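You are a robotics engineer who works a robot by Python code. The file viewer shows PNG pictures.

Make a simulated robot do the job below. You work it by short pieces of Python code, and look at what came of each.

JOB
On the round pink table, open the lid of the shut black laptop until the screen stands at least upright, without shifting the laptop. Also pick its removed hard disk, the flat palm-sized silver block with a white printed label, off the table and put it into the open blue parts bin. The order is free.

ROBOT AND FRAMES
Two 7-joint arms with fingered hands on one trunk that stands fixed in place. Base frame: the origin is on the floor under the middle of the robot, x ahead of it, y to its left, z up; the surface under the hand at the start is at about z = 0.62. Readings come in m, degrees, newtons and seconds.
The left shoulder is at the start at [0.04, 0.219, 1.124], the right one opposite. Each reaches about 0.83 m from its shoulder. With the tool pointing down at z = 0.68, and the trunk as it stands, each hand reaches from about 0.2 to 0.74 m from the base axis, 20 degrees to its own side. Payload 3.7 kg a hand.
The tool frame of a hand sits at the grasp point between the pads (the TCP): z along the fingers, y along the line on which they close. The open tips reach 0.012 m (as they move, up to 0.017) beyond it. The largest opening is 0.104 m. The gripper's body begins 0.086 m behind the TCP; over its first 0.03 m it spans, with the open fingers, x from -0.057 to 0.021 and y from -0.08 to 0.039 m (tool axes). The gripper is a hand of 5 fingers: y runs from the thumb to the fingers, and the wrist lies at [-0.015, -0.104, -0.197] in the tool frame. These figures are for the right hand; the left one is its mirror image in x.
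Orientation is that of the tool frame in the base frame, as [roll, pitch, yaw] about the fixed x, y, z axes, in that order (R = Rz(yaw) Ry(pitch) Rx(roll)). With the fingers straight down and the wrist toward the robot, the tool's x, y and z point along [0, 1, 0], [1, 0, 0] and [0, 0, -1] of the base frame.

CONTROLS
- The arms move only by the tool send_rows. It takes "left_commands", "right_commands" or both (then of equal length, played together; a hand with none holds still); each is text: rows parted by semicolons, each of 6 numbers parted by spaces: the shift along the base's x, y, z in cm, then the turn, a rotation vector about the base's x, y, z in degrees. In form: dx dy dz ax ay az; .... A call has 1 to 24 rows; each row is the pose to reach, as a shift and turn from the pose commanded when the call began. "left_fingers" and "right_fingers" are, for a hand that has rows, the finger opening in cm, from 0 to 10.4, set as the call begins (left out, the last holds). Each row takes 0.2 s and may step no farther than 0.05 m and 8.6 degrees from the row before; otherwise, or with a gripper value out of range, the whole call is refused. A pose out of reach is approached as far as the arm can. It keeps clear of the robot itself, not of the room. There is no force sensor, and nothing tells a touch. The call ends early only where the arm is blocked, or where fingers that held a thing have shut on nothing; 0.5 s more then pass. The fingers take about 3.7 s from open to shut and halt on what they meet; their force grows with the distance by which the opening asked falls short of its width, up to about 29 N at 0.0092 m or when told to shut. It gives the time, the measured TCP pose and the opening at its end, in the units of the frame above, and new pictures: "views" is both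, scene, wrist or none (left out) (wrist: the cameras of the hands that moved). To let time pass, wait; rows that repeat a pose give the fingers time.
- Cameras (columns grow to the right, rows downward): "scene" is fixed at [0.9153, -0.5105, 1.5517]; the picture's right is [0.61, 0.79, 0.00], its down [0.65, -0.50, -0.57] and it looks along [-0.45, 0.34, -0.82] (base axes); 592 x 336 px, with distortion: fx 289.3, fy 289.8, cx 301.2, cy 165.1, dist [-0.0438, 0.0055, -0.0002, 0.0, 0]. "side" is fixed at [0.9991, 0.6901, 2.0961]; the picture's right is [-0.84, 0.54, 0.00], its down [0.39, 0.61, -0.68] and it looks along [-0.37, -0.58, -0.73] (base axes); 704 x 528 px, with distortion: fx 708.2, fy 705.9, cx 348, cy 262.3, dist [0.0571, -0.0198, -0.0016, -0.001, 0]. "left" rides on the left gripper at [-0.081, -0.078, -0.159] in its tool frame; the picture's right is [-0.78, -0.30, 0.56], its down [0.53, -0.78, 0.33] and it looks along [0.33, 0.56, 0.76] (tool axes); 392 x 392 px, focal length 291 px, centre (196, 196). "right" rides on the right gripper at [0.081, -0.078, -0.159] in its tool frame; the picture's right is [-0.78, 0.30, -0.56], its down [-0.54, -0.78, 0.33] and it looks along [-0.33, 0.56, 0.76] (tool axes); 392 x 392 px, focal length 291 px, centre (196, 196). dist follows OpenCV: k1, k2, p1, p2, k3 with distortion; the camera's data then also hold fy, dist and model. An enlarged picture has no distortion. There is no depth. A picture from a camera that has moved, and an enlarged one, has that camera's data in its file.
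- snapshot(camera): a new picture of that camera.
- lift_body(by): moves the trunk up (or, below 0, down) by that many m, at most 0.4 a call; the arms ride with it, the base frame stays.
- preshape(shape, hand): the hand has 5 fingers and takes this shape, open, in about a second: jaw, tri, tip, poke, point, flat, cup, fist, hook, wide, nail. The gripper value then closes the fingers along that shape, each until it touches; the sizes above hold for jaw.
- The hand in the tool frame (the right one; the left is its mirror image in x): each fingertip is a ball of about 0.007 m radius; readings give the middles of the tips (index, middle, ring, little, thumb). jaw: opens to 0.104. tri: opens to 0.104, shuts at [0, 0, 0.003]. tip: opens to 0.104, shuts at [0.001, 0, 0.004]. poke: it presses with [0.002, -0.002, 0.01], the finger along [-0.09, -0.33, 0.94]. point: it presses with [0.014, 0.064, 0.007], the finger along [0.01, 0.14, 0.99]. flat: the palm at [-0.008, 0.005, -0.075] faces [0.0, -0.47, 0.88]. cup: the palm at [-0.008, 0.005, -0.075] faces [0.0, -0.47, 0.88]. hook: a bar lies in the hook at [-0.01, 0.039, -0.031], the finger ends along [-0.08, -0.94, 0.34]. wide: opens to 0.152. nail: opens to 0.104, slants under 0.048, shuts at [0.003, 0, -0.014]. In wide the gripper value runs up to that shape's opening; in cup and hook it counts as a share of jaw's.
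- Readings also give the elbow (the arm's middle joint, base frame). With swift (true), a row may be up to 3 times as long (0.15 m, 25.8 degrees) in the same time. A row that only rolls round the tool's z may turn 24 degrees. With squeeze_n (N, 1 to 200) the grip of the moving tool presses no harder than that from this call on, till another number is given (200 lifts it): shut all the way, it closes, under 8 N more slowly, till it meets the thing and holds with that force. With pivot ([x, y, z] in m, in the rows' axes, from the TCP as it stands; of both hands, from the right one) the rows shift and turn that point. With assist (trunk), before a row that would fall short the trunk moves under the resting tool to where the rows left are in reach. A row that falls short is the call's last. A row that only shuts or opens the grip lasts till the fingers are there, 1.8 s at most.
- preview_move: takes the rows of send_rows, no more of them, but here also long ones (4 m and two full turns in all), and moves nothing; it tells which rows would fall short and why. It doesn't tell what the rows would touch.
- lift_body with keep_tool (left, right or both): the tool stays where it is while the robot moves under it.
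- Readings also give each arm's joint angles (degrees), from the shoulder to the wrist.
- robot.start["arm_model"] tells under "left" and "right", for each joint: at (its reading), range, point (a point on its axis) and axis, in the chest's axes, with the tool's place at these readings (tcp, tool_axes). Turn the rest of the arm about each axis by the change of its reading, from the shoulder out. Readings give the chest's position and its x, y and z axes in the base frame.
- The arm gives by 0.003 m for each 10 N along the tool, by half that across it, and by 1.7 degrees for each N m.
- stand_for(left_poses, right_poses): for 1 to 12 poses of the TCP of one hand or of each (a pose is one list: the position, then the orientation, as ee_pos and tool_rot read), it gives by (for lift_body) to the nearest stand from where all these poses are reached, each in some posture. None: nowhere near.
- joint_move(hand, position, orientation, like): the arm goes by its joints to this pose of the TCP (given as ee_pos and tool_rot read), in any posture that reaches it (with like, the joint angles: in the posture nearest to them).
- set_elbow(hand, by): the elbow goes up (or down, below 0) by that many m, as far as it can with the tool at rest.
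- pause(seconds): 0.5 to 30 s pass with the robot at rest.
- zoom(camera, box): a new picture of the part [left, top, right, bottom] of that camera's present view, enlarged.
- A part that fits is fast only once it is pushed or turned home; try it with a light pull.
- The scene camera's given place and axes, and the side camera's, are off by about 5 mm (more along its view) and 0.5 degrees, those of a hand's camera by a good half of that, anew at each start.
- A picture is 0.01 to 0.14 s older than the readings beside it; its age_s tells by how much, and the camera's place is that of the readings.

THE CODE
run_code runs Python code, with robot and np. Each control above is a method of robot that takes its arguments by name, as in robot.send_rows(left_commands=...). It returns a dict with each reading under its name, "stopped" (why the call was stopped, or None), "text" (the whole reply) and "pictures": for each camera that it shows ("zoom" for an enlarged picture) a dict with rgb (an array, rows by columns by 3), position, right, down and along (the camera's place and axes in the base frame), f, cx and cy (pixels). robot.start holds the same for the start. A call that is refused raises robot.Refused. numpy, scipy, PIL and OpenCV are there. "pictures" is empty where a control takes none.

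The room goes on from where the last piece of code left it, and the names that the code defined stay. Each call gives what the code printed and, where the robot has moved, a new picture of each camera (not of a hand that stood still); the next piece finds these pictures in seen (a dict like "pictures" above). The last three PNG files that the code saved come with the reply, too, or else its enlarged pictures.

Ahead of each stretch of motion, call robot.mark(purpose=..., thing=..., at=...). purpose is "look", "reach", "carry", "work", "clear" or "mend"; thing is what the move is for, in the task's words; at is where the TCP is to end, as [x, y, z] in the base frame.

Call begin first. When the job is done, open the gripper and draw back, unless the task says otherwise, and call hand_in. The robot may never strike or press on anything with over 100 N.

Request:
begin()

```text
The code runs in /workdir/runs/start0.
clock: 0.0
left_ee_pos: [0.5412, -0.001, 1.0422]
left_tool_rot: [-179.9, 0.1, 90.2]
left_opening: 0.1037
left_shape: jaw
left_fingertips: [[-0.0058, 0.0577, 0.0029], [0.0108, 0.0583, 0.0043], [0.0281, 0.0602, -0.0004], [0.0426, 0.0573, -0.0189], [-0.0001, -0.0583, 0.0028]]
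left_joint angles: [90.2, 13.9, -68.7, 90.1, 54.0, -99.2, 66.6]
left_elbow: [0.3544, 0.2774, 1.1332]
right_ee_pos: [0.2939, -0.3956, 1.0597]
right_tool_rot: [-179.9, 0.0, 90.1]
right_opening: 0.1035
right_shape: jaw
right_fingertips: [[0.0064, 0.0581, 0.0022], [-0.0121, 0.0585, 0.0044], [-0.0277, 0.0593, -0.0007], [-0.0432, 0.0564, -0.0194], [-0.0004, -0.059, 0.0028]]
right_joint angles: [63.4, 120.2, -40.0, 134.2, 103.6, -64.8, 24.1]
right_elbow: [-0.0879, -0.5003, 1.207]
trunk travel left (down, up): [-0.362, 0.11]
chest position: [0.0001, -0.0019, 1.1237]
chest axes: [[1.0, 0.0002, -0.0008], [-0.0002, 1.0, 0.0018], [0.0008, -0.0018, 1.0]]
at 0 s; pictures: scene, right, left, side
```

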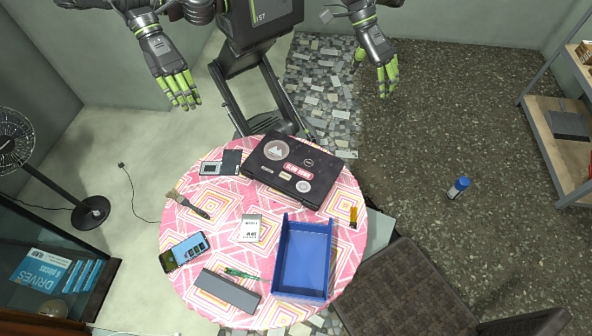

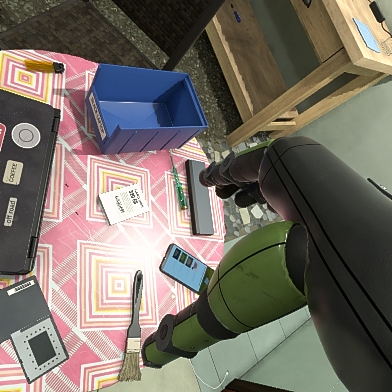

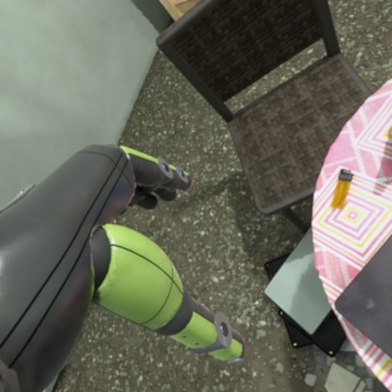

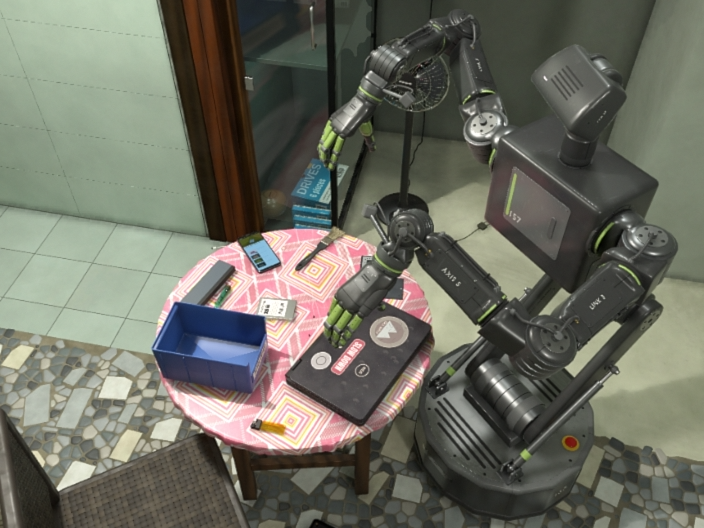

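```python
print(robot.start.keys())
print(robot.start['arm_model'])
for k,v in robot.start['pictures'].items():
    print(k,{a:b for a,b in v.items() if a!='rgb'})
z1=robot.zoom(camera='scene',box=[225,115,365,225])
z2=robot.zoom(camera='side',box=[275,290,445,440])
z3=robot.zoom(camera='scene',box=[150,120,380,335])
print({a:b for a,b in z1['pictures']['zoom'].items() if a!='rgb'}, z1['pictures']['zoom']['rgb'].shape)
```

```text
dict_keys(['stopped', 'text', 'clock', 'left_ee_pos', 'left_tool_rot', 'left_opening', 'left_shape', 'left_fingertips', 'left_joint angles', 'left_elbow', 'right_ee_pos', 'right_tool_rot', 'right_opening', 'right_shape', 'right_fingertips', 'right_joint angles', 'right_elbow', 'trunk travel left (down, up)', 'chest position', 'chest axes', 'pictures', 'arm_model'])
{'left': {'at': [90.22, 13.85, -68.66, 90.13, 53.99, -99.17, 66.57], 'range': [[-66.0, 170.0], [-23.0, 147.0], [-147.0, 147.0], [2.0, 144.0], [-164.0, 164.0], [-115.0, 115.0], [-172.0, 172.0]], 'point': [[0.0391, 0.1526, 0.0004], [0.0391, 0.2211, 0.0002], [0.1315, 0.2439, 0.0006], [0.3515, 0.279, 0.0089], [0.3914, 0.199, 0.0433], [0.435, 0.019, 0.1163], [0.4682, 0.0189, 0.0724]], 'axis': [[0.0, -1.0, 0.0018], [-0.0046, 0.0018, 1.0], [-0.9709, -0.2394, -0.0041], [0.0915, -0.355, -0.9304], [-0.219, 0.9042, -0.3666], [-0.7321, -0.4007, -0.551], [-0.6019, 0.0017, 0.7985]], 'slides': [False, False, False, False, False, False, False], 'tcp': [0.5395, 0.0035, -0.0809], 'tool_axes': [[-0.0016, 1.0, -0.0033], [1.0, 0.0016, 0.0001], [0.0001, -0.0033, -1.0]]}, 'right': {'at': [63.37, 120.16, -40.03, 134.16, 103.57, -64.76, 24.14], 'range': [[-66.0, 170.0], [-23.0, 147.0], [-147.0, 147.0], [2.0, 144.0], [-164.0, 164.0], [-115.0, 115.0], [-172.0, 172.0]], 'point': [[0.0391, -0.1486, 0.0009], [0.0391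, -0.2172, 0.001], [-0.0037, -0.2994, 0.0225], [-0.0867, -0.4977, 0.0815], [0.0044, -0.4799, 0.1054], [0.1867, -0.4061, 0.1364], [0.2198, -0.4062, 0.0925]], 'axis': [[0.0, -1.0, 0.0018], [-0.4474, -0.0016, -0.8943], [-0.4494, -0.8642, 0.2264], [-0.3043, 0.3863, 0.8707], [0.9156, 0.3708, 0.1555], [0.3269, -0.9116, 0.2492], [0.6022, -0.0023, -0.7983]], 'slides': [False, False, False, False, False, False, False], 'tcp': [0.2912, -0.3916, -0.0608], 'tool_axes': [[-0.0003, 1.0, -0.0031], [1.0, 0.0003, 0.0005], [0.0005, -0.0031, -1.0]]}}
scene {'position': array([ 0.9153, -0.5105,  1.5517]), 'right': array([0.6091, 0.7931, 0.    ]), 'down': array([ 0.6541, -0.5023, -0.5656]), 'along': array([-0.4485,  0.3445, -0.8247]), 'f': 289.3, 'cx': 301.2, 'cy': 165.1, 'fy': 289.8, 'dist': array([-0.0438,  0.0055, -0.0002,  0.    ,  0.    ]), 'model': 'radial', 'age_s': 0.086}
right {'position': array([ 0.2152, -0.3156,  1.2209]), 'right': array([ 0.2975, -0.7761,  0.5561]), 'down': array([-0.7773, -0.5351, -0.3308]), 'along': array([ 0.5544, -0.3338, -0.7624]), 'f': 291.2, 'cx': 196.0, 'cy': 196.0, 'age_s': 0.027}
left {'position': array([ 0.4632, -0.0809,  1.2003]), 'right': array([-0.296 , -0.7768, -0.5559]), 'down': array([-0.7785,  0.5334, -0.3309]), 'along': array([ 0.5535,  0.3347, -0.7626]), 'f': 291.2, 'cx': 196.0, 'cy': 196.0, 'age_s': 0.038}
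side {'position': array([0.9991, 0.6901, 2.0961]), 'right': array([-0.8436,  0.537 ,  0.    ]), 'down': array([ 0.3914,  0.6148, -0.6847]), 'along': array([-0.3677, -0.5776, -0.7288]), 'f': 708.2, 'cx': 348.0, 'cy': 262.3, 'fy': 705.9, 'dist': array([ 0.0571, -0.0198, -0.0016, -0.001 ,  0.    ]), 'model': 'radial', 'age_s': 0.068}
{'position': array([ 0.9153, -0.5105,  1.5517]), 'right': array([0.6091, 0.7931, 0.    ]), 'down': array([ 0.6541, -0.5023, -0.5656]), 'along': array([-0.4485,  0.3445, -0.8247]), 'f': 877.1, 'cx': 315.0, 'cy': 152.2, 'age_s': 0.086} (335, 592, 3)
at 0 s; pictures: 002_zoom.png, 003_zoom.png, 004_zoom.png
```

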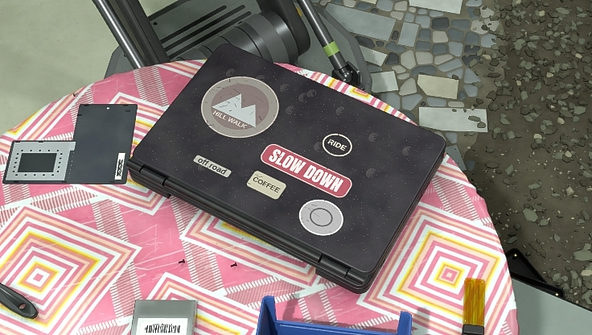

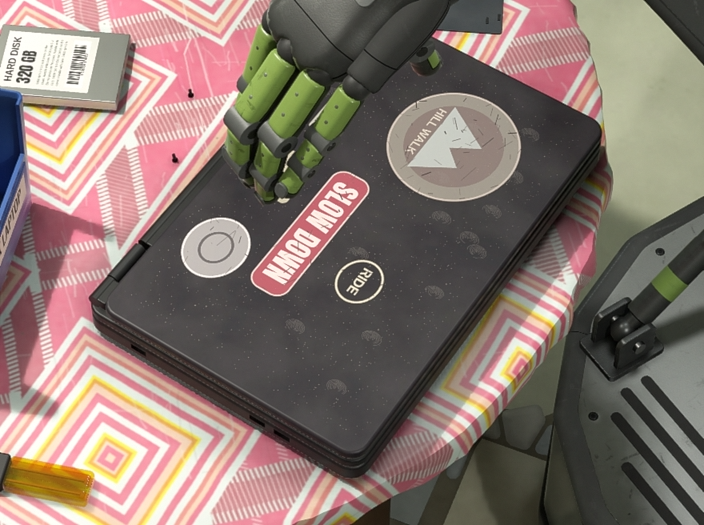

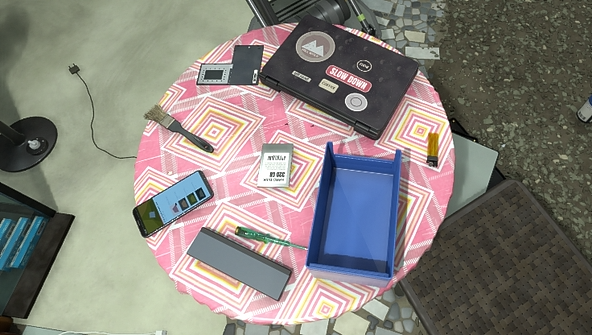

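```python
from PIL import Image, ImageDraw
import cv2
def Z(cam,box):
    return robot.zoom(camera=cam,box=box)['pictures']['zoom']
def ray(p,u,v):
    if 'dist' in p:
        K=np.array([[p['f'],0,p['cx']],[0,p.get('fy',p['f']),p['cy']],[0,0,1]])
        x,y=cv2.undistortPoints(np.array([[[u,v]]],float),K,np.array(p['dist'],float))[0,0]
    else:
        x=(u-p['cx'])/p['f']; y=(v-p['cy'])/p.get('fy',p['f'])
    d=p['right']*x+p['down']*y+p['along']
    return np.array(p['position']),d/np.linalg.norm(d)
def onz(p,u,v,z):
    o,d=ray(p,u,v); return o+d*(z-o[2])/d[2]
def tri(*obs):
    A=np.zeros((3,3));b=np.zeros(3);R=[]
    for p,u,v in obs:
        o,d=ray(p,u,v);M=np.eye(3)-np.outer(d,d);A+=M;b+=M@o;R.append((o,M))
    X=np.linalg.solve(A,b)
    return X,[float(np.linalg.norm(M@(X-o))) for o,M in R]
def proj(p,X):
    X=np.array(X,float)-p['position']
    x=X@p['right']/(X@p['along']);y=X@p['down']/(X@p['along'])
    if 'dist' in p:
        k1,k2,p1,p2,k3=p['dist'];r2=x*x+y*y;s=1+k1*r2+k2*r2*r2+k3*r2**3
        x,y=x*s+2*p1*x*y+p2*(r2+2*x*x),y*s+p1*(r2+2*y*y)+2*p2*x*y
    return np.array([p['f']*x+p['cx'],p.get('fy',p['f'])*y+p['cy']])
def save(p,name,s=1):
    im=Image.fromarray(p['rgb'] if isinstance(p,dict) else p)
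    if s!=1: im=im.resize((int(im.width*s),int(im.height*s)),Image.LANCZOS)
    im.save(name)
np.set_printoptions(precision=4,suppress=True)
Z1=z1['pictures']['zoom'];Z2=z2['pictures']['zoom'];Z3=z3['pictures']['zoom']
A=Z('side',[350,310,450,430]);save(A,'a.png',1.5)
B=Z('right',[0,60,130,310]);save(B,'b.png',2)
C=Z('left',[300,240,392,392]);save(C,'c.png',2)
for p in (A,B,C): print(p['rgb'].shape,p['f'],p['cx'],p['cy'])
```

```text
(525, 704, 3) 3095.6 124.7 -209.1
(392, 392, 3) 456.6 307.3 213.2
(392, 392, 3) 751.0 -113.5 -113.5
at 0 s; pictures: a.png, b.png, c.png
```

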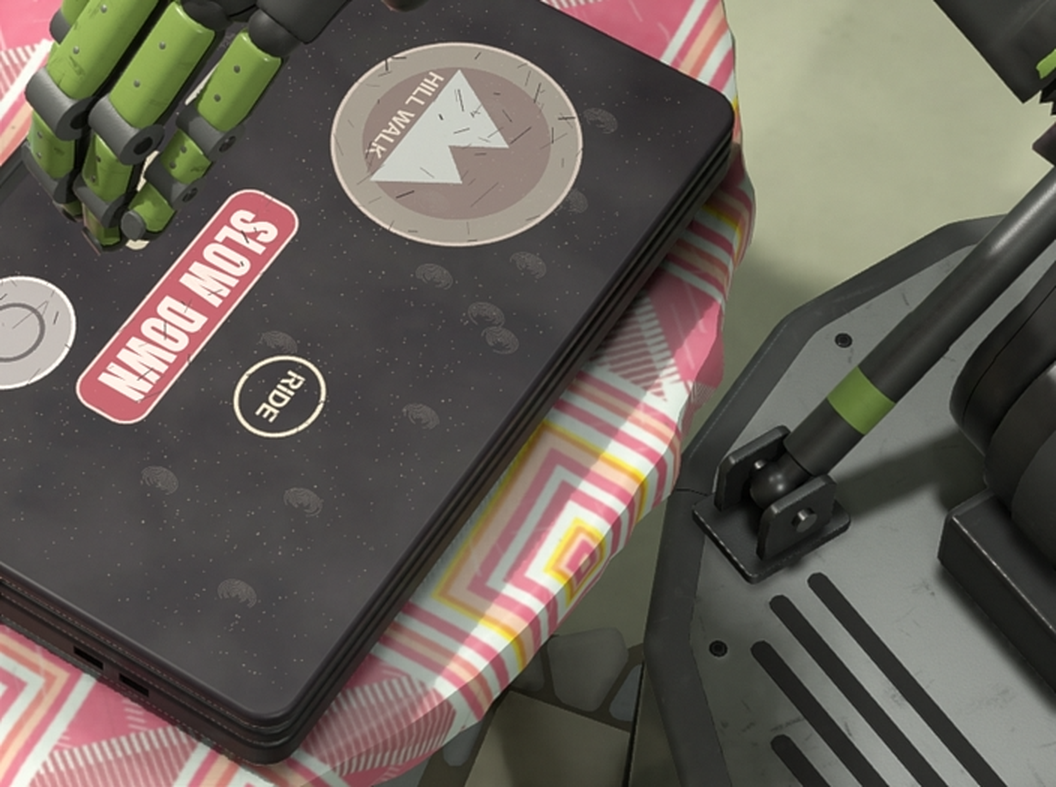

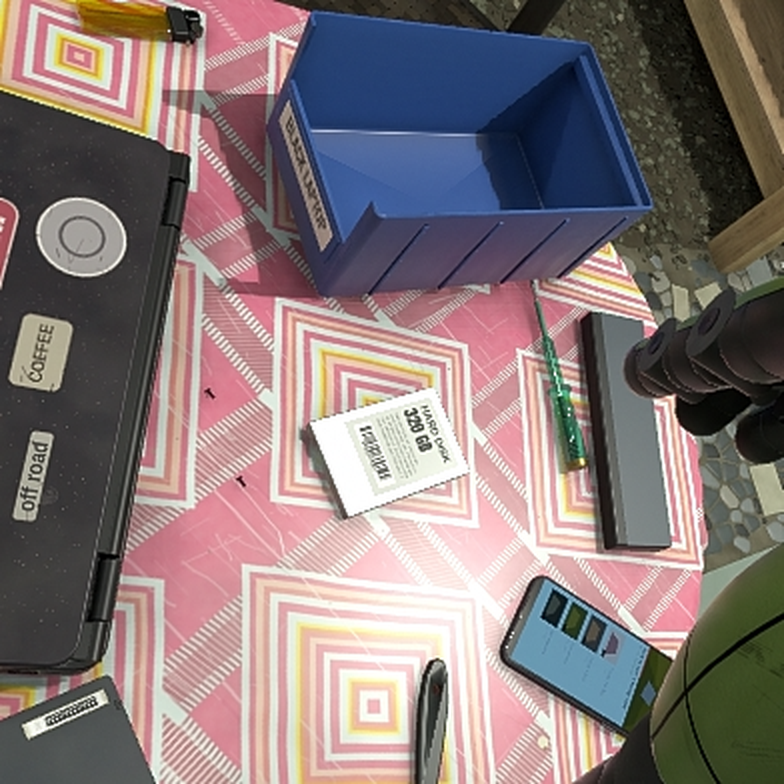

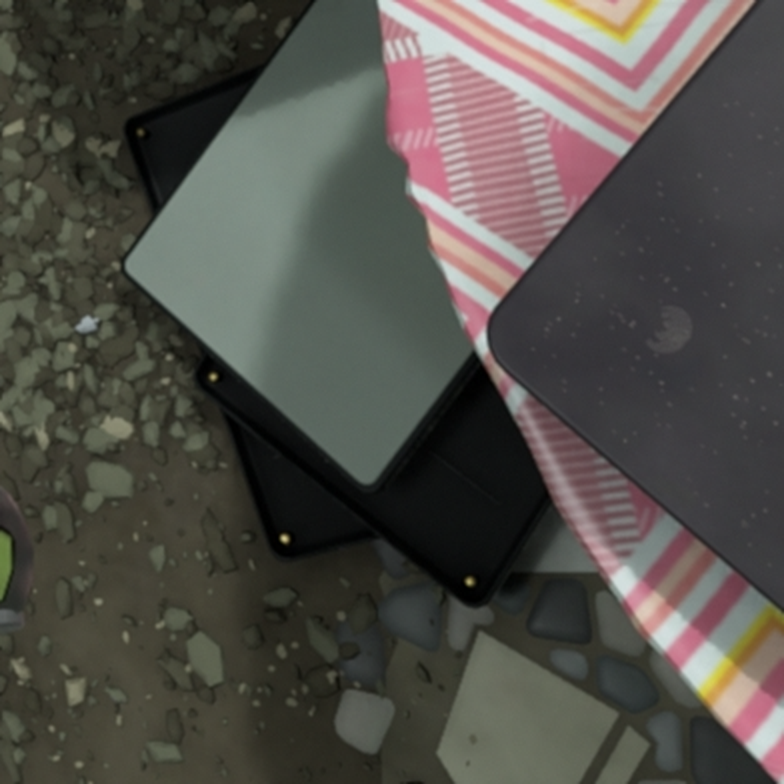

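```python
print('circ',tri((Z1,321,217),(Z2,215.5,247),(B,41,119)))
print('circ',tri((Z1,321,217),(Z2,215.5,247)))
print('circ',tri((Z1,321,217),(B,41,119)))
print('ride',tri((Z1,337.5,145),(Z2,359.5,281)))
print('hill',tri((Z1,239.5,108),(Z2,453.5,147)))
print('screw1',tri((Z1,182,262),(Z2,190.5,93),(B,120.5,240.5)))
print('screw2',tri((Z1,234,264),(Z2,174,158),(B,104.5,196.5)))
def gam(p,g=0.55):
    a=(p['rgb'] if isinstance(p,dict) else p)/255.
    return (a**g*255).astype(np.uint8)
D=Z('side',[280,355,390,437]);save(gam(D),'a.png',1.8)
E=Z('side',[360,295,470,377]);save(gam(E),'b.png',1.8)
F=Z('scene',[270,165,368,221]);save(gam(F),'c.png',2)
for p in (D,E,F): print(p['rgb'].shape,p['f'],p['cx'],p['cy'])
```

```text
circ (array([ 0.5113, -0.1933,  0.6702]), [0.0015310003264879736, 0.0036060715437523402, 0.003573717691722628])
circ (array([ 0.5144, -0.194 ,  0.6749]), [0.0001812852488698329, 0.00018128524886972544])
circ (array([ 0.5103, -0.1906,  0.6656]), [7.42313032304901e-06, 7.42313032313713e-06])
ride (array([ 0.446 , -0.116 ,  0.6751]), [0.0007226927691144409, 0.0007226927691146519])
hill (array([ 0.3247, -0.1776,  0.6729]), [0.0010918520515217067, 0.0010918520515217208])
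screw1 (array([ 0.443 , -0.346 ,  0.6341]), [0.0020393350015103767, 0.003973720442540992, 0.0038703514558763724])
screw2 (array([ 0.4836, -0.2997,  0.6348]), [0.0013735996992724883, 0.00407745528383697, 0.003820459137894951])
(525, 704, 3) 4533.8 434.9 -595.0
(525, 704, 3) 4520.3 -75.4 -209.3
(335, 592, 3) 1725.6 188.9 0.4
at 0 s; pictures: a.png, b.png, c.png
```

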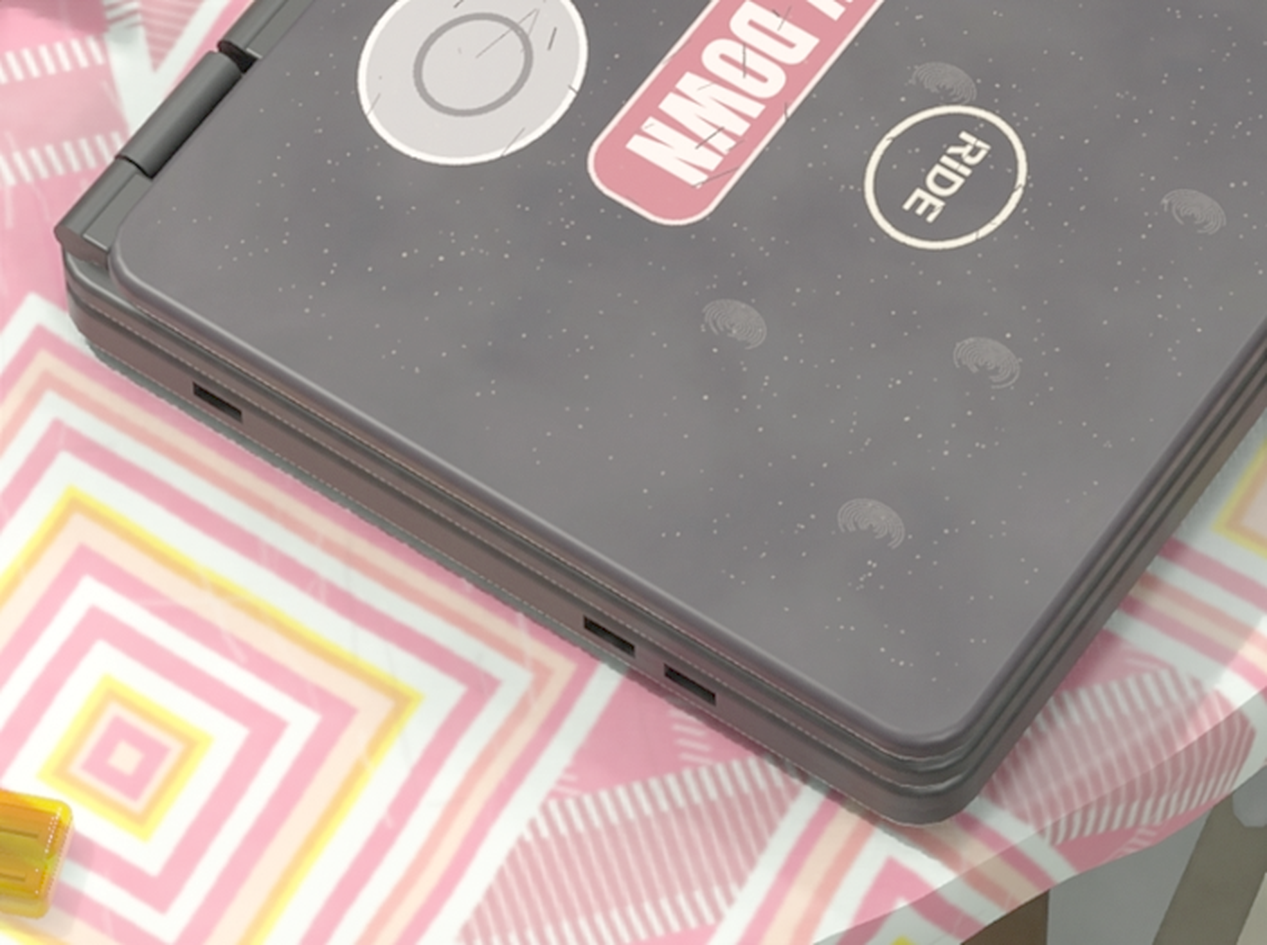

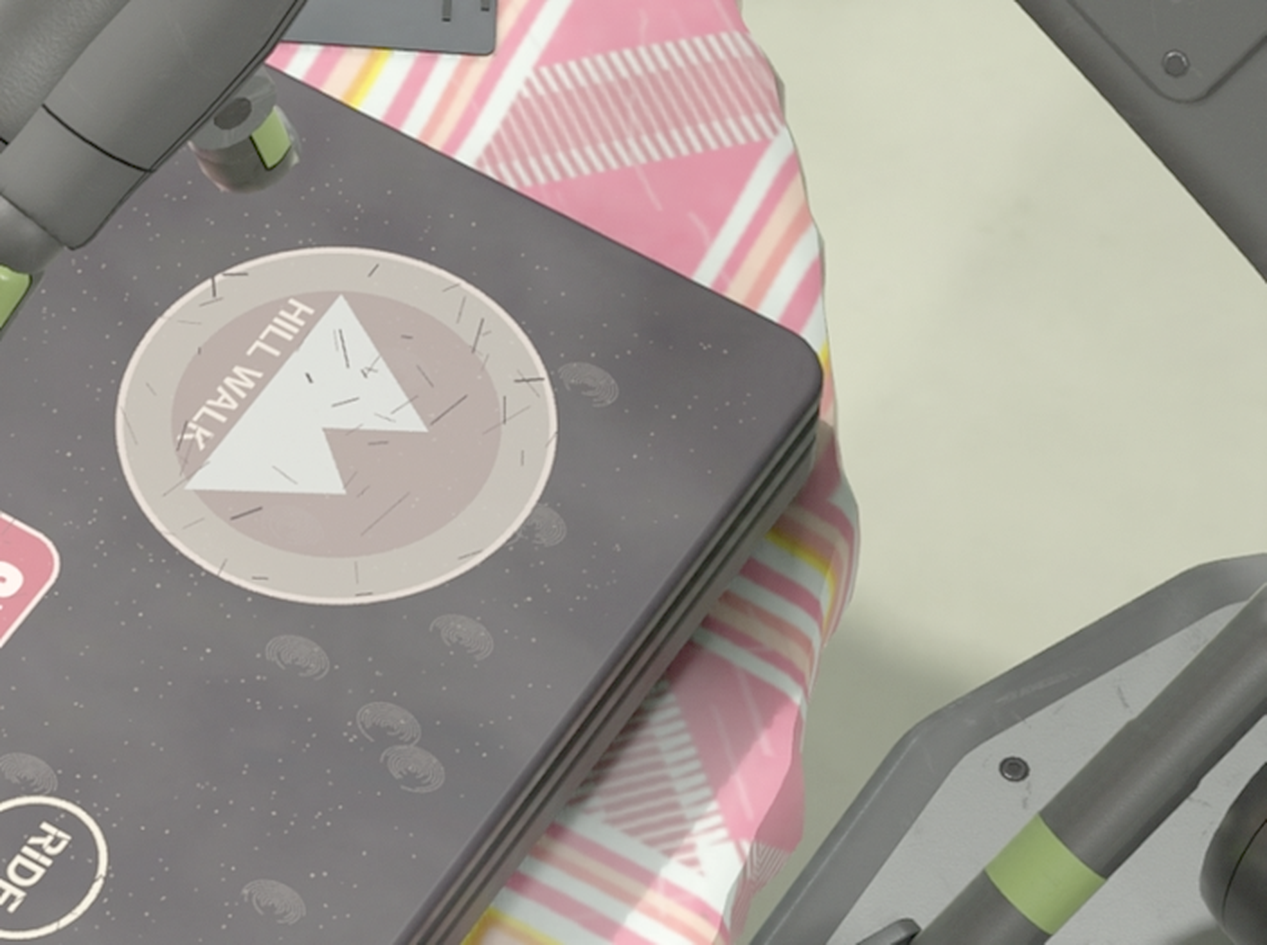

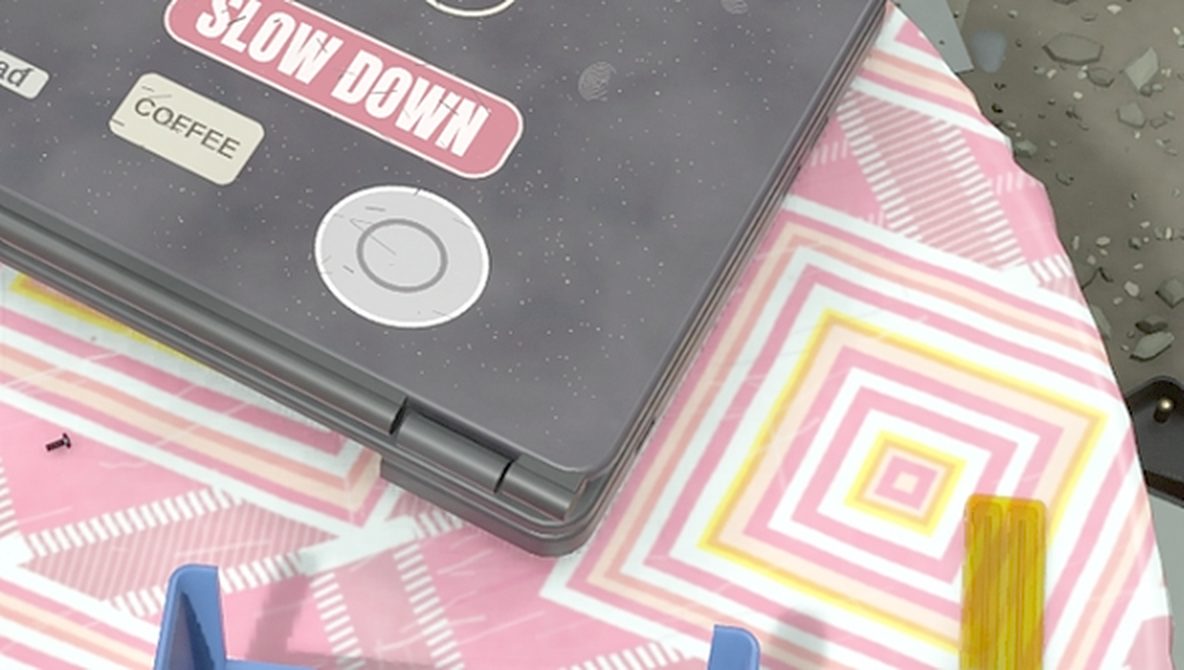

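```python
def projN(p,X):
    X=X-p['position'];d=X@p['along'];x=X@p['right']/d;y=X@p['down']/d
    if 'dist' in p:
        k1,k2,p1,p2,k3=p['dist'];r2=x*x+y*y;s=1+k1*r2+k2*r2*r2+k3*r2**3
        x,y=x*s+2*p1*x*y+p2*(r2+2*x*x),y*s+p1*(r2+2*y*y)+2*p2*x*y
    return np.stack([p['f']*x+p['cx'],p.get('fy',p['f'])*y+p['cy']],-1)
X0,X1,Y0,Y1=0.15,0.95,-0.75,0.1
def ortho(p,z,res=0.001,off=0.0):
    xs=np.arange(X0,X1,res);ys=np.arange(Y1,Y0,-res)
    G=np.stack(list(np.meshgrid(xs,ys))+[np.full((len(ys),len(xs)),z)],-1)
    uv=(projN(p,G)-off).astype(np.float32)
    return cv2.remap(p['rgb'],uv[...,0],uv[...,1],cv2.INTER_CUBIC)
S1=Z('side',[150,220,440,460]); S2=Z('scene',[150,125,375,335]); 
RR=robot.start['pictures']['right'];LL=robot.start['pictures']['left']
L2=Z('left',[280,80,392,392])
save(ortho(S1,0.63),'a.png');save(ortho(S2,0.63),'b.png');save(np.maximum(ortho(B,0.63),ortho(L2,0.63)),'c.png')
```

```text
at 0 s; pictures: a.png, b.png, c.png
```

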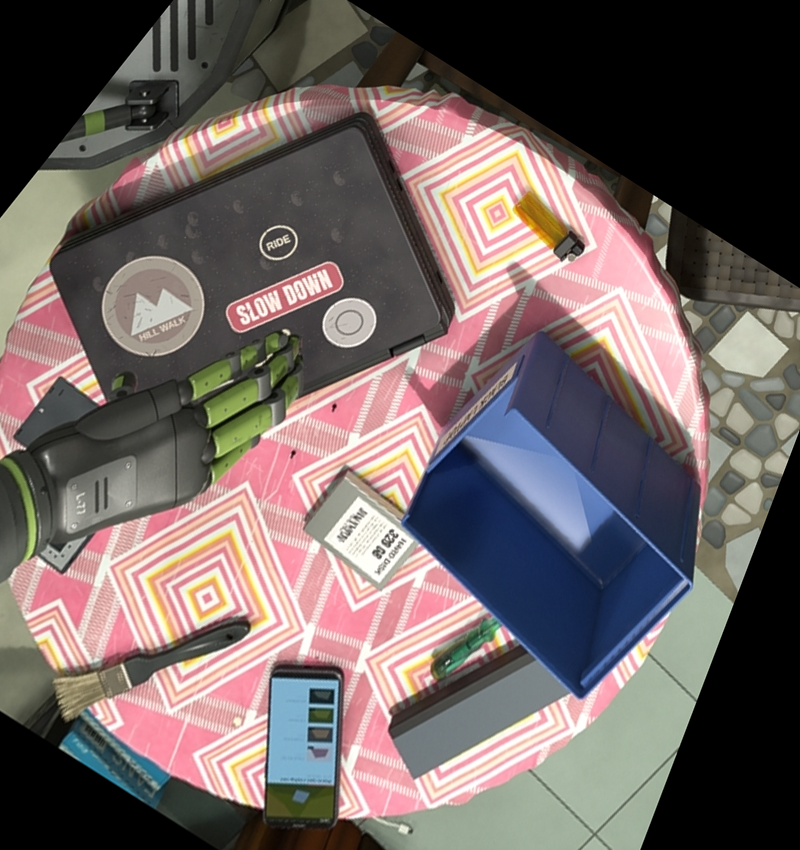

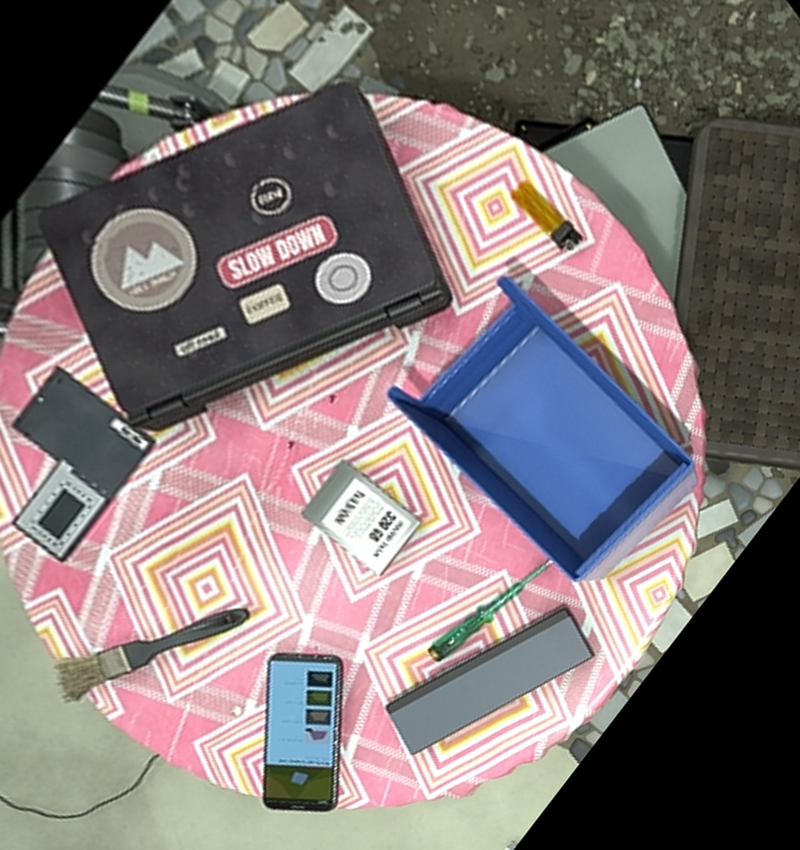

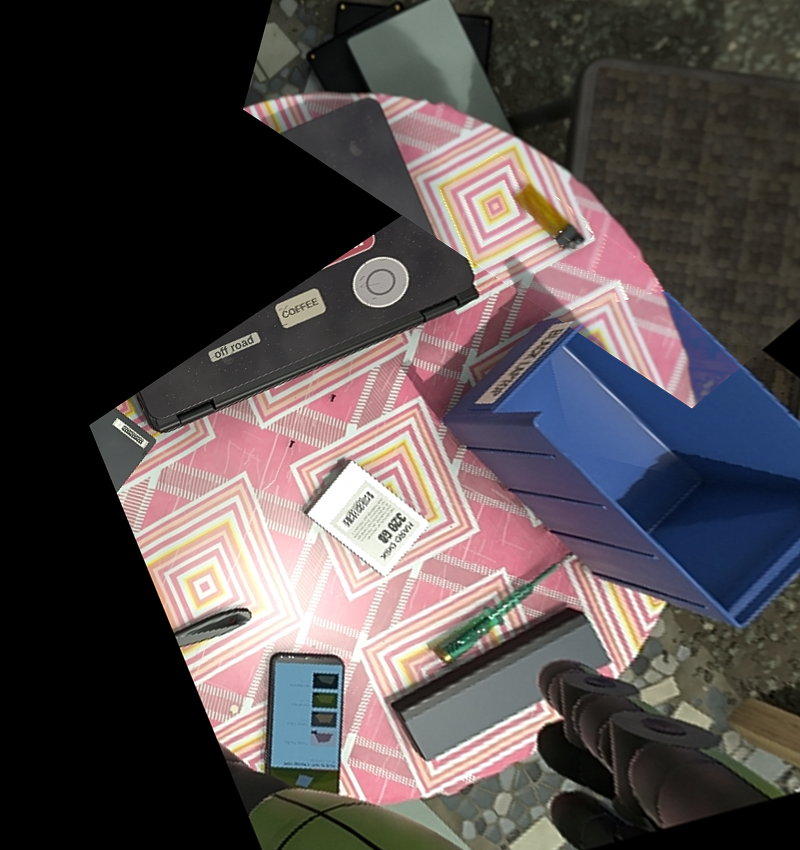

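```python
from scipy.optimize import least_squares
from scipy.spatial.transform import Rotation as Rot
R2=Z('right',[0,40,230,392])
cams={'side':S1,'scene':S2,'right':R2,'left':L2}
def gray(a): 
    g=a[...,1].astype(np.float32)*0.5+a[...,2].astype(np.float32)*0.5
    return cv2.GaussianBlur(g,(0,0),1.0)
def match(ref,oth,u,v,h=16,s=14):
    t=ref[v-h:v+h+1,u-h:u+h+1];w=oth[v-h-s:v+h+s+1,u-h-s:u+h+s+1]
    if t.shape!=(2*h+1,2*h+1) or w.shape!=(2*(h+s)+1,)*2 or t.std()<8 or (w==0).any(): return None
    r=cv2.matchTemplate(w,t,cv2.TM_CCOEFF_NORMED);_,m,_,(i,j)=cv2.minMaxLoc(r)
    if m<0.85 or i in(0,2*s) or j in (0,2*s): return None
    H=np.array([[r[j,i+1]+r[j,i-1]-2*m,(r[j+1,i+1]+r[j-1,i-1]-r[j+1,i-1]-r[j-1,i+1])/4],[0,r[j+1,i]+r[j-1,i]-2*m]]);H[1,0]=H[0,1]
    ev=np.linalg.eigvalsh(-H)
    if ev[0]<0.25*ev[1]: return None
    d=-np.linalg.solve(H,[(r[j,i+1]-r[j,i-1])/2,(r[j+1,i]-r[j-1,i])/2])
    return u+i-s+d[0],v+j-s+d[1],m
def o2w(u,v,z): return np.array([X0+u*0.001,Y1-v*0.001,z])
O={k:gray(ortho(p,0.63)) for k,p in cams.items()}
pink=ortho(S2,0.63)[...,0]>200
obs=[]
for v in range(100,800,22):
  for u in range(30,700,22):
    if (u-350)**2+(v-450)**2>330**2 or pink[v-16:v+17,u-16:u+17].mean()<0.97: continue
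    o={'scene':projN(S2,o2w(u,v,0.63))}
    for k in ('side','right','left'):
        m=match(O['scene'],O[k],u,v)
        if m: o[k]=projN(cams[k],o2w(m[0],m[1],0.63))
    if len(o)>1: obs.append((o2w(u,v,0.63),o,0))
print(len(obs),{k:sum(k in o for _,o,_ in obs) for k in cams})
O2={k:gray(ortho(p,0.667)) for k,p in cams.items()}
for (x,y) in [(0.511,-0.192),(0.446,-0.114),(0.325,-0.177),(0.31,-0.2),(0.42,-0.175),(0.45,-0.165),(0.48,-0.15),(0.435,-0.215),(0.375,-0.25)]:
    u=int((x-X0)*1000);v=int((Y1-y)*1000)
    o={'scene':projN(S2,o2w(u,v,0.667))}
    for k in ('side','right','left'):
        m=match(O2['scene'],O2[k],u,v,h=24,s=12)
        if m: o[k]=projN(cams[k],o2w(m[0],m[1],0.667))
    print(x,y,list(o))
    if len(o)>1: obs.append((o2w(u,v,0.667),o,1))
def corr(p,c):
    q=dict(p);R=Rot.from_rotvec(c[3:]).as_matrix()
    q['position']=p['position']+c[:3]
    for a in('right','down','along'): q[a]=R@p[a]
    return q
names=list(cams)
sig={'side':[.005]*3+[np.radians(.4)]*3,'scene':[.005]*3+[np.radians(.4)]*3,'right':[.0025]*3+[np.radians(.25)]*3,'left':[.0025]*3+[np.radians(.25)]*3}
def res(x):
    cs={k:corr(cams[k],x[6*i:6*i+6]) for i,k in enumerate(names)}
    r=[x[6*i:6*i+6]/np.array(sig[k]) for i,k in enumerate(names)]
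    for P,o,l in obs:
        pts=np.array([onz(cs[k],uv[0],uv[1],x[24+l])[:2] for k,uv in o.items()])
        r.append(((pts-pts.mean(0))/0.0004).ravel())
    return np.concatenate(r)
sol=least_squares(res,np.r_[np.zeros(24),0.63,0.667],x_scale=0.005,loss='soft_l1')
print(sol.x[:24].reshape(4,6),sol.x[24:],np.sqrt(np.mean(sol.fun[24:]**2)),np.median(abs(sol.fun[24:])))
print(np.sqrt(np.diag(np.linalg.inv(sol.jac.T@sol.jac)))[24:])
CC={k:sol.x[6*i:6*i+6] for i,k in enumerate(names)}
```

```text
45 {'side': 36, 'scene': 45, 'right': 22, 'left': 10}
0.511 -0.192 ['scene', 'side']
0.446 -0.114 ['scene', 'side']
0.325 -0.177 ['scene', 'side']
0.31 -0.2 ['scene', 'side']
0.42 -0.175 ['scene', 'side']
0.45 -0.165 ['scene', 'side']
0.48 -0.15 ['scene', 'side']
0.435 -0.215 ['scene']
0.375 -0.25 ['scene']
[[ 0.0013 -0.0001  0.0013  0.0042 -0.0034 -0.006 ]
 [-0.      0.0074  0.0008 -0.0114 -0.0031 -0.0013]
 [ 0.0008 -0.0004 -0.0046 -0.0039  0.0025 -0.0021]
 [-0.0012 -0.0006  0.0023 -0.0023 -0.0004  0.0032]] [0.6211 0.6597] 0.1717375015944792 0.09822957910410324
[0.0043 0.0042]
at 0 s; pictures: 014_zoom.png
```

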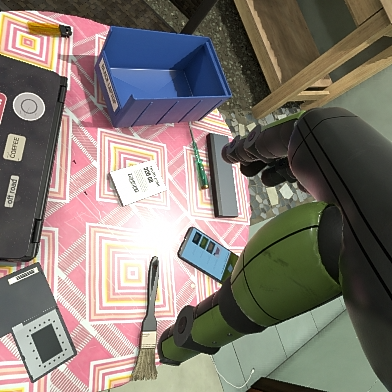

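```python
ZT,ZL=sol.x[24:]
cs=lambda p,k: corr(p,CC[k])
Dc=cs(D,'side');Ec=cs(E,'side');Fc=cs(F,'scene');Z1c=cs(Z1,'scene');Z2c=cs(Z2,'side');Bc=cs(B,'right');Cc=cs(C,'left')
# front edge silhouette from the scene camera and left camera
for uv in [(232,42),(330,85),(436,132)]: print('front',onz(Z1c,*uv,ZL-0.001))
for uv in [(510/2,378/2),(780/2,610/2)]: print('front L',onz(Cc,*uv,ZL-0.002))
for uv in [(500/2,295/2),(755/2,5/2)]: print('far side L',onz(Cc,*uv,ZL-0.002))
for uv in [(270/1.8,65/1.8),(790/1.8,330/1.8)]: print('near side',onz(Ec,*uv,ZL-0.001))
for uv in [(0,92/2),(160/2,142/2)]: print('far side R',onz(Bc,*uv,ZL-0.001))
```

```text
front [ 0.226  -0.1209  0.6587]
front [ 0.3645 -0.0624  0.6587]
front [ 0.5041 -0.0042  0.6587]
front L [ 0.5061 -0.0041  0.6577]
front L [ 0.4295 -0.037   0.6577]
far side L [ 0.5283 -0.0141  0.6577]
far side L [ 0.5733 -0.1244  0.6577]
near side [ 0.2732 -0.2671  0.6587]
near side [ 0.2195 -0.1408  0.6587]
far side R [ 0.5647 -0.1085  0.6587]
far side R [ 0.6    -0.1888  0.6587]
at 0 s; pictures: none, as the robot has not moved
```

```python
th=np.radians(22.8);a_=np.array([np.cos(th),np.sin(th),0]);n_=np.array([-np.sin(th),np.cos(th),0]);up=np.array([0,0,1.])
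def W(s,t,z): return a_*s+n_*t+up*z
def Lp(X): return np.array([X@a_,X@n_,X[2]])
def rect(p,o,e1,e2,w,h,res):
    i,j=np.meshgrid(np.arange(w),np.arange(h))
    G=o+i[...,None]*res*e1+j[...,None]*res*e2
    uv=projN(p,G).astype(np.float32)
    return cv2.remap(p['rgb'],uv[...,0],uv[...,1],cv2.INTER_CUBIC)
def ticks(im,z0,res):
    im=im.copy()
    for z in np.arange(0.61,0.68,0.005):
        y=int(round((z0-z)/res));cv2.line(im,(0,y),(12,y),(0,255,255),1);cv2.putText(im,'%.3f'%z,(14,y+4),0,0.35,(0,255,255))
    return im
r1=ticks(gam(rect(Dc,W(0.4816,-0.45,0.675),n_,-up,1350,325,0.0002)),0.675,0.0002)
r2=ticks(gam(rect(Dc,W(0.50,-0.1988,0.675),-a_,-up,1350,325,0.0002)),0.675,0.0002)
G_=cs(Z('side',[345,335,455,417]),'side')
r3=ticks(gam(rect(G_,W(0.45,-0.1988,0.675),-a_,-up,1350,325,0.0002)),0.675,0.0002)
save(np.vstack([r1,r2,r3]),'a.png')
H=Z('side',[340,400,385,434]);save(gam(H),'b.png',1.5)
I=Z('side',[278,360,323,394]);save(gam(I),'c.png',1.5)
```

```text
at 0 s; pictures: a.png, b.png, c.png
```

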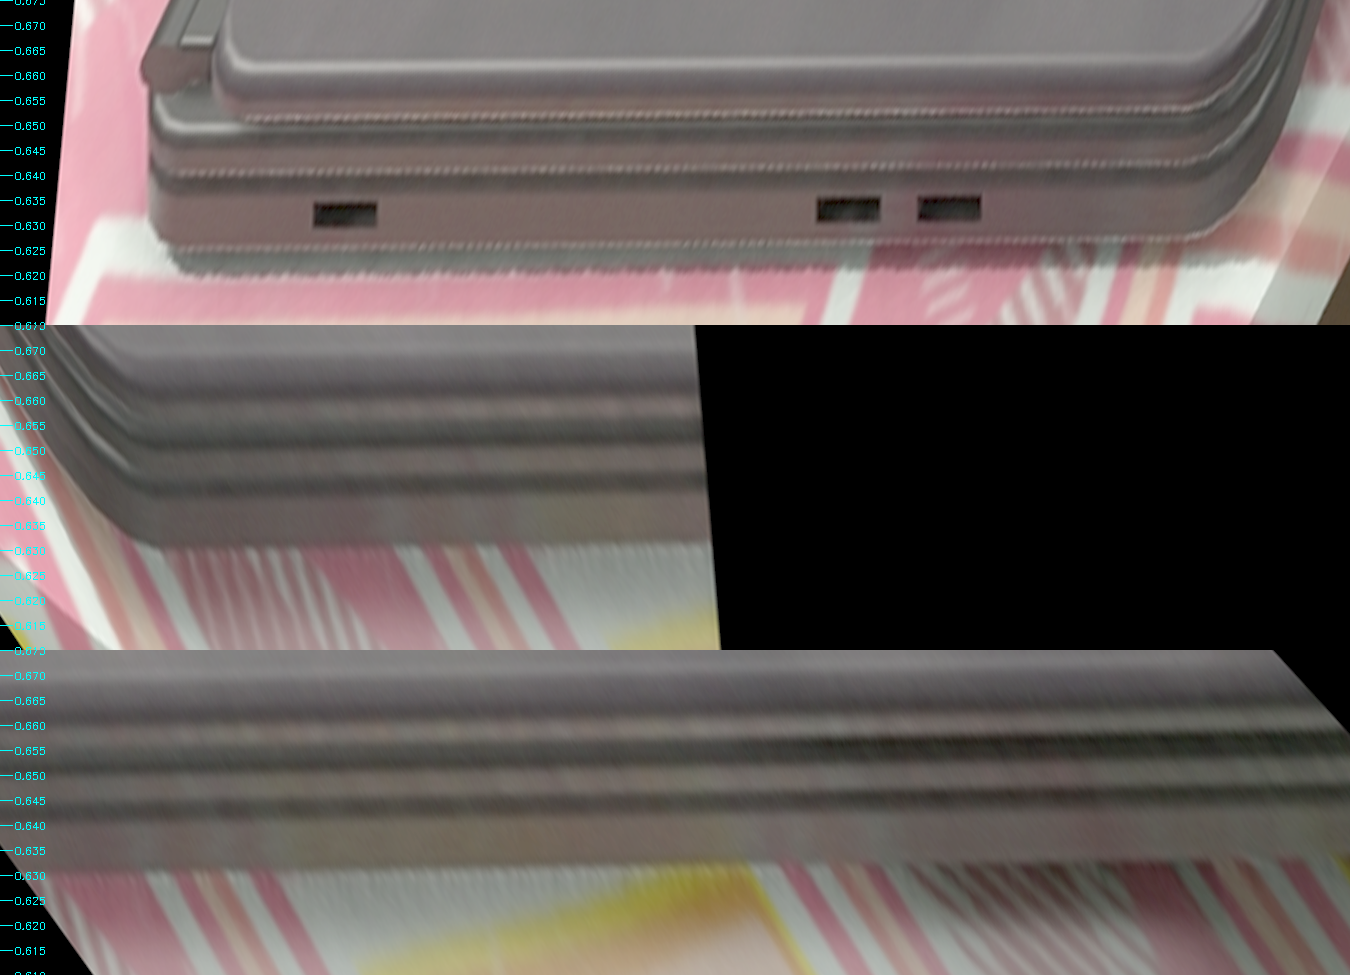

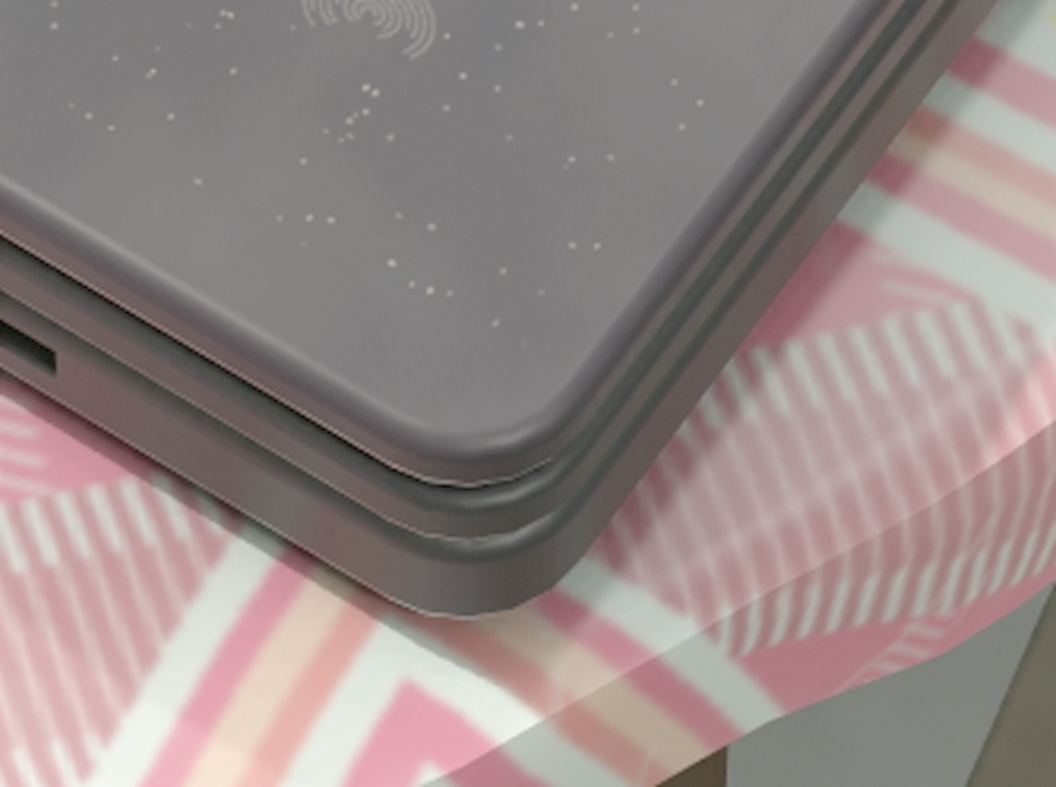

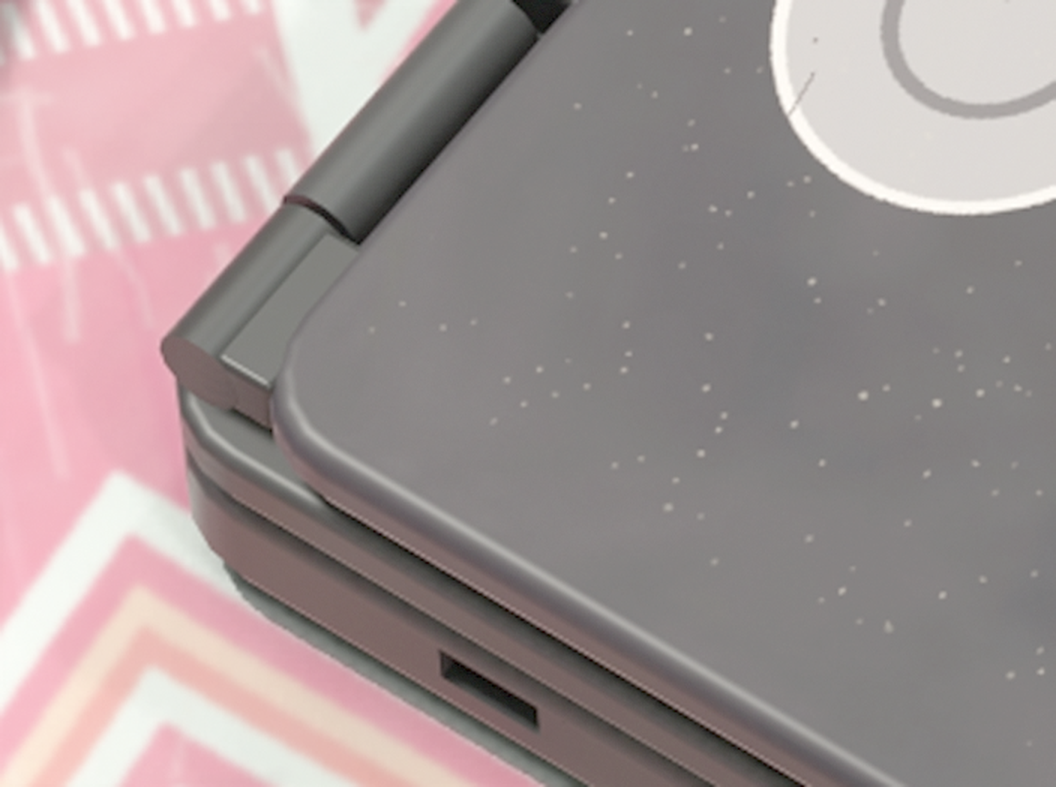

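```python
K1=cs(Z('side',[225,270,335,352]),'side');save(K1,'a.png',1.5)
K2=cs(Z('scene',[205,200,303,256]),'scene');save(K2,'b.png',2)
K3=cs(Z('right',[88,168,160,240]),'right');save(K3,'c.png',2)
```

```text
at 0 s; pictures: a.png, b.png, c.png
```

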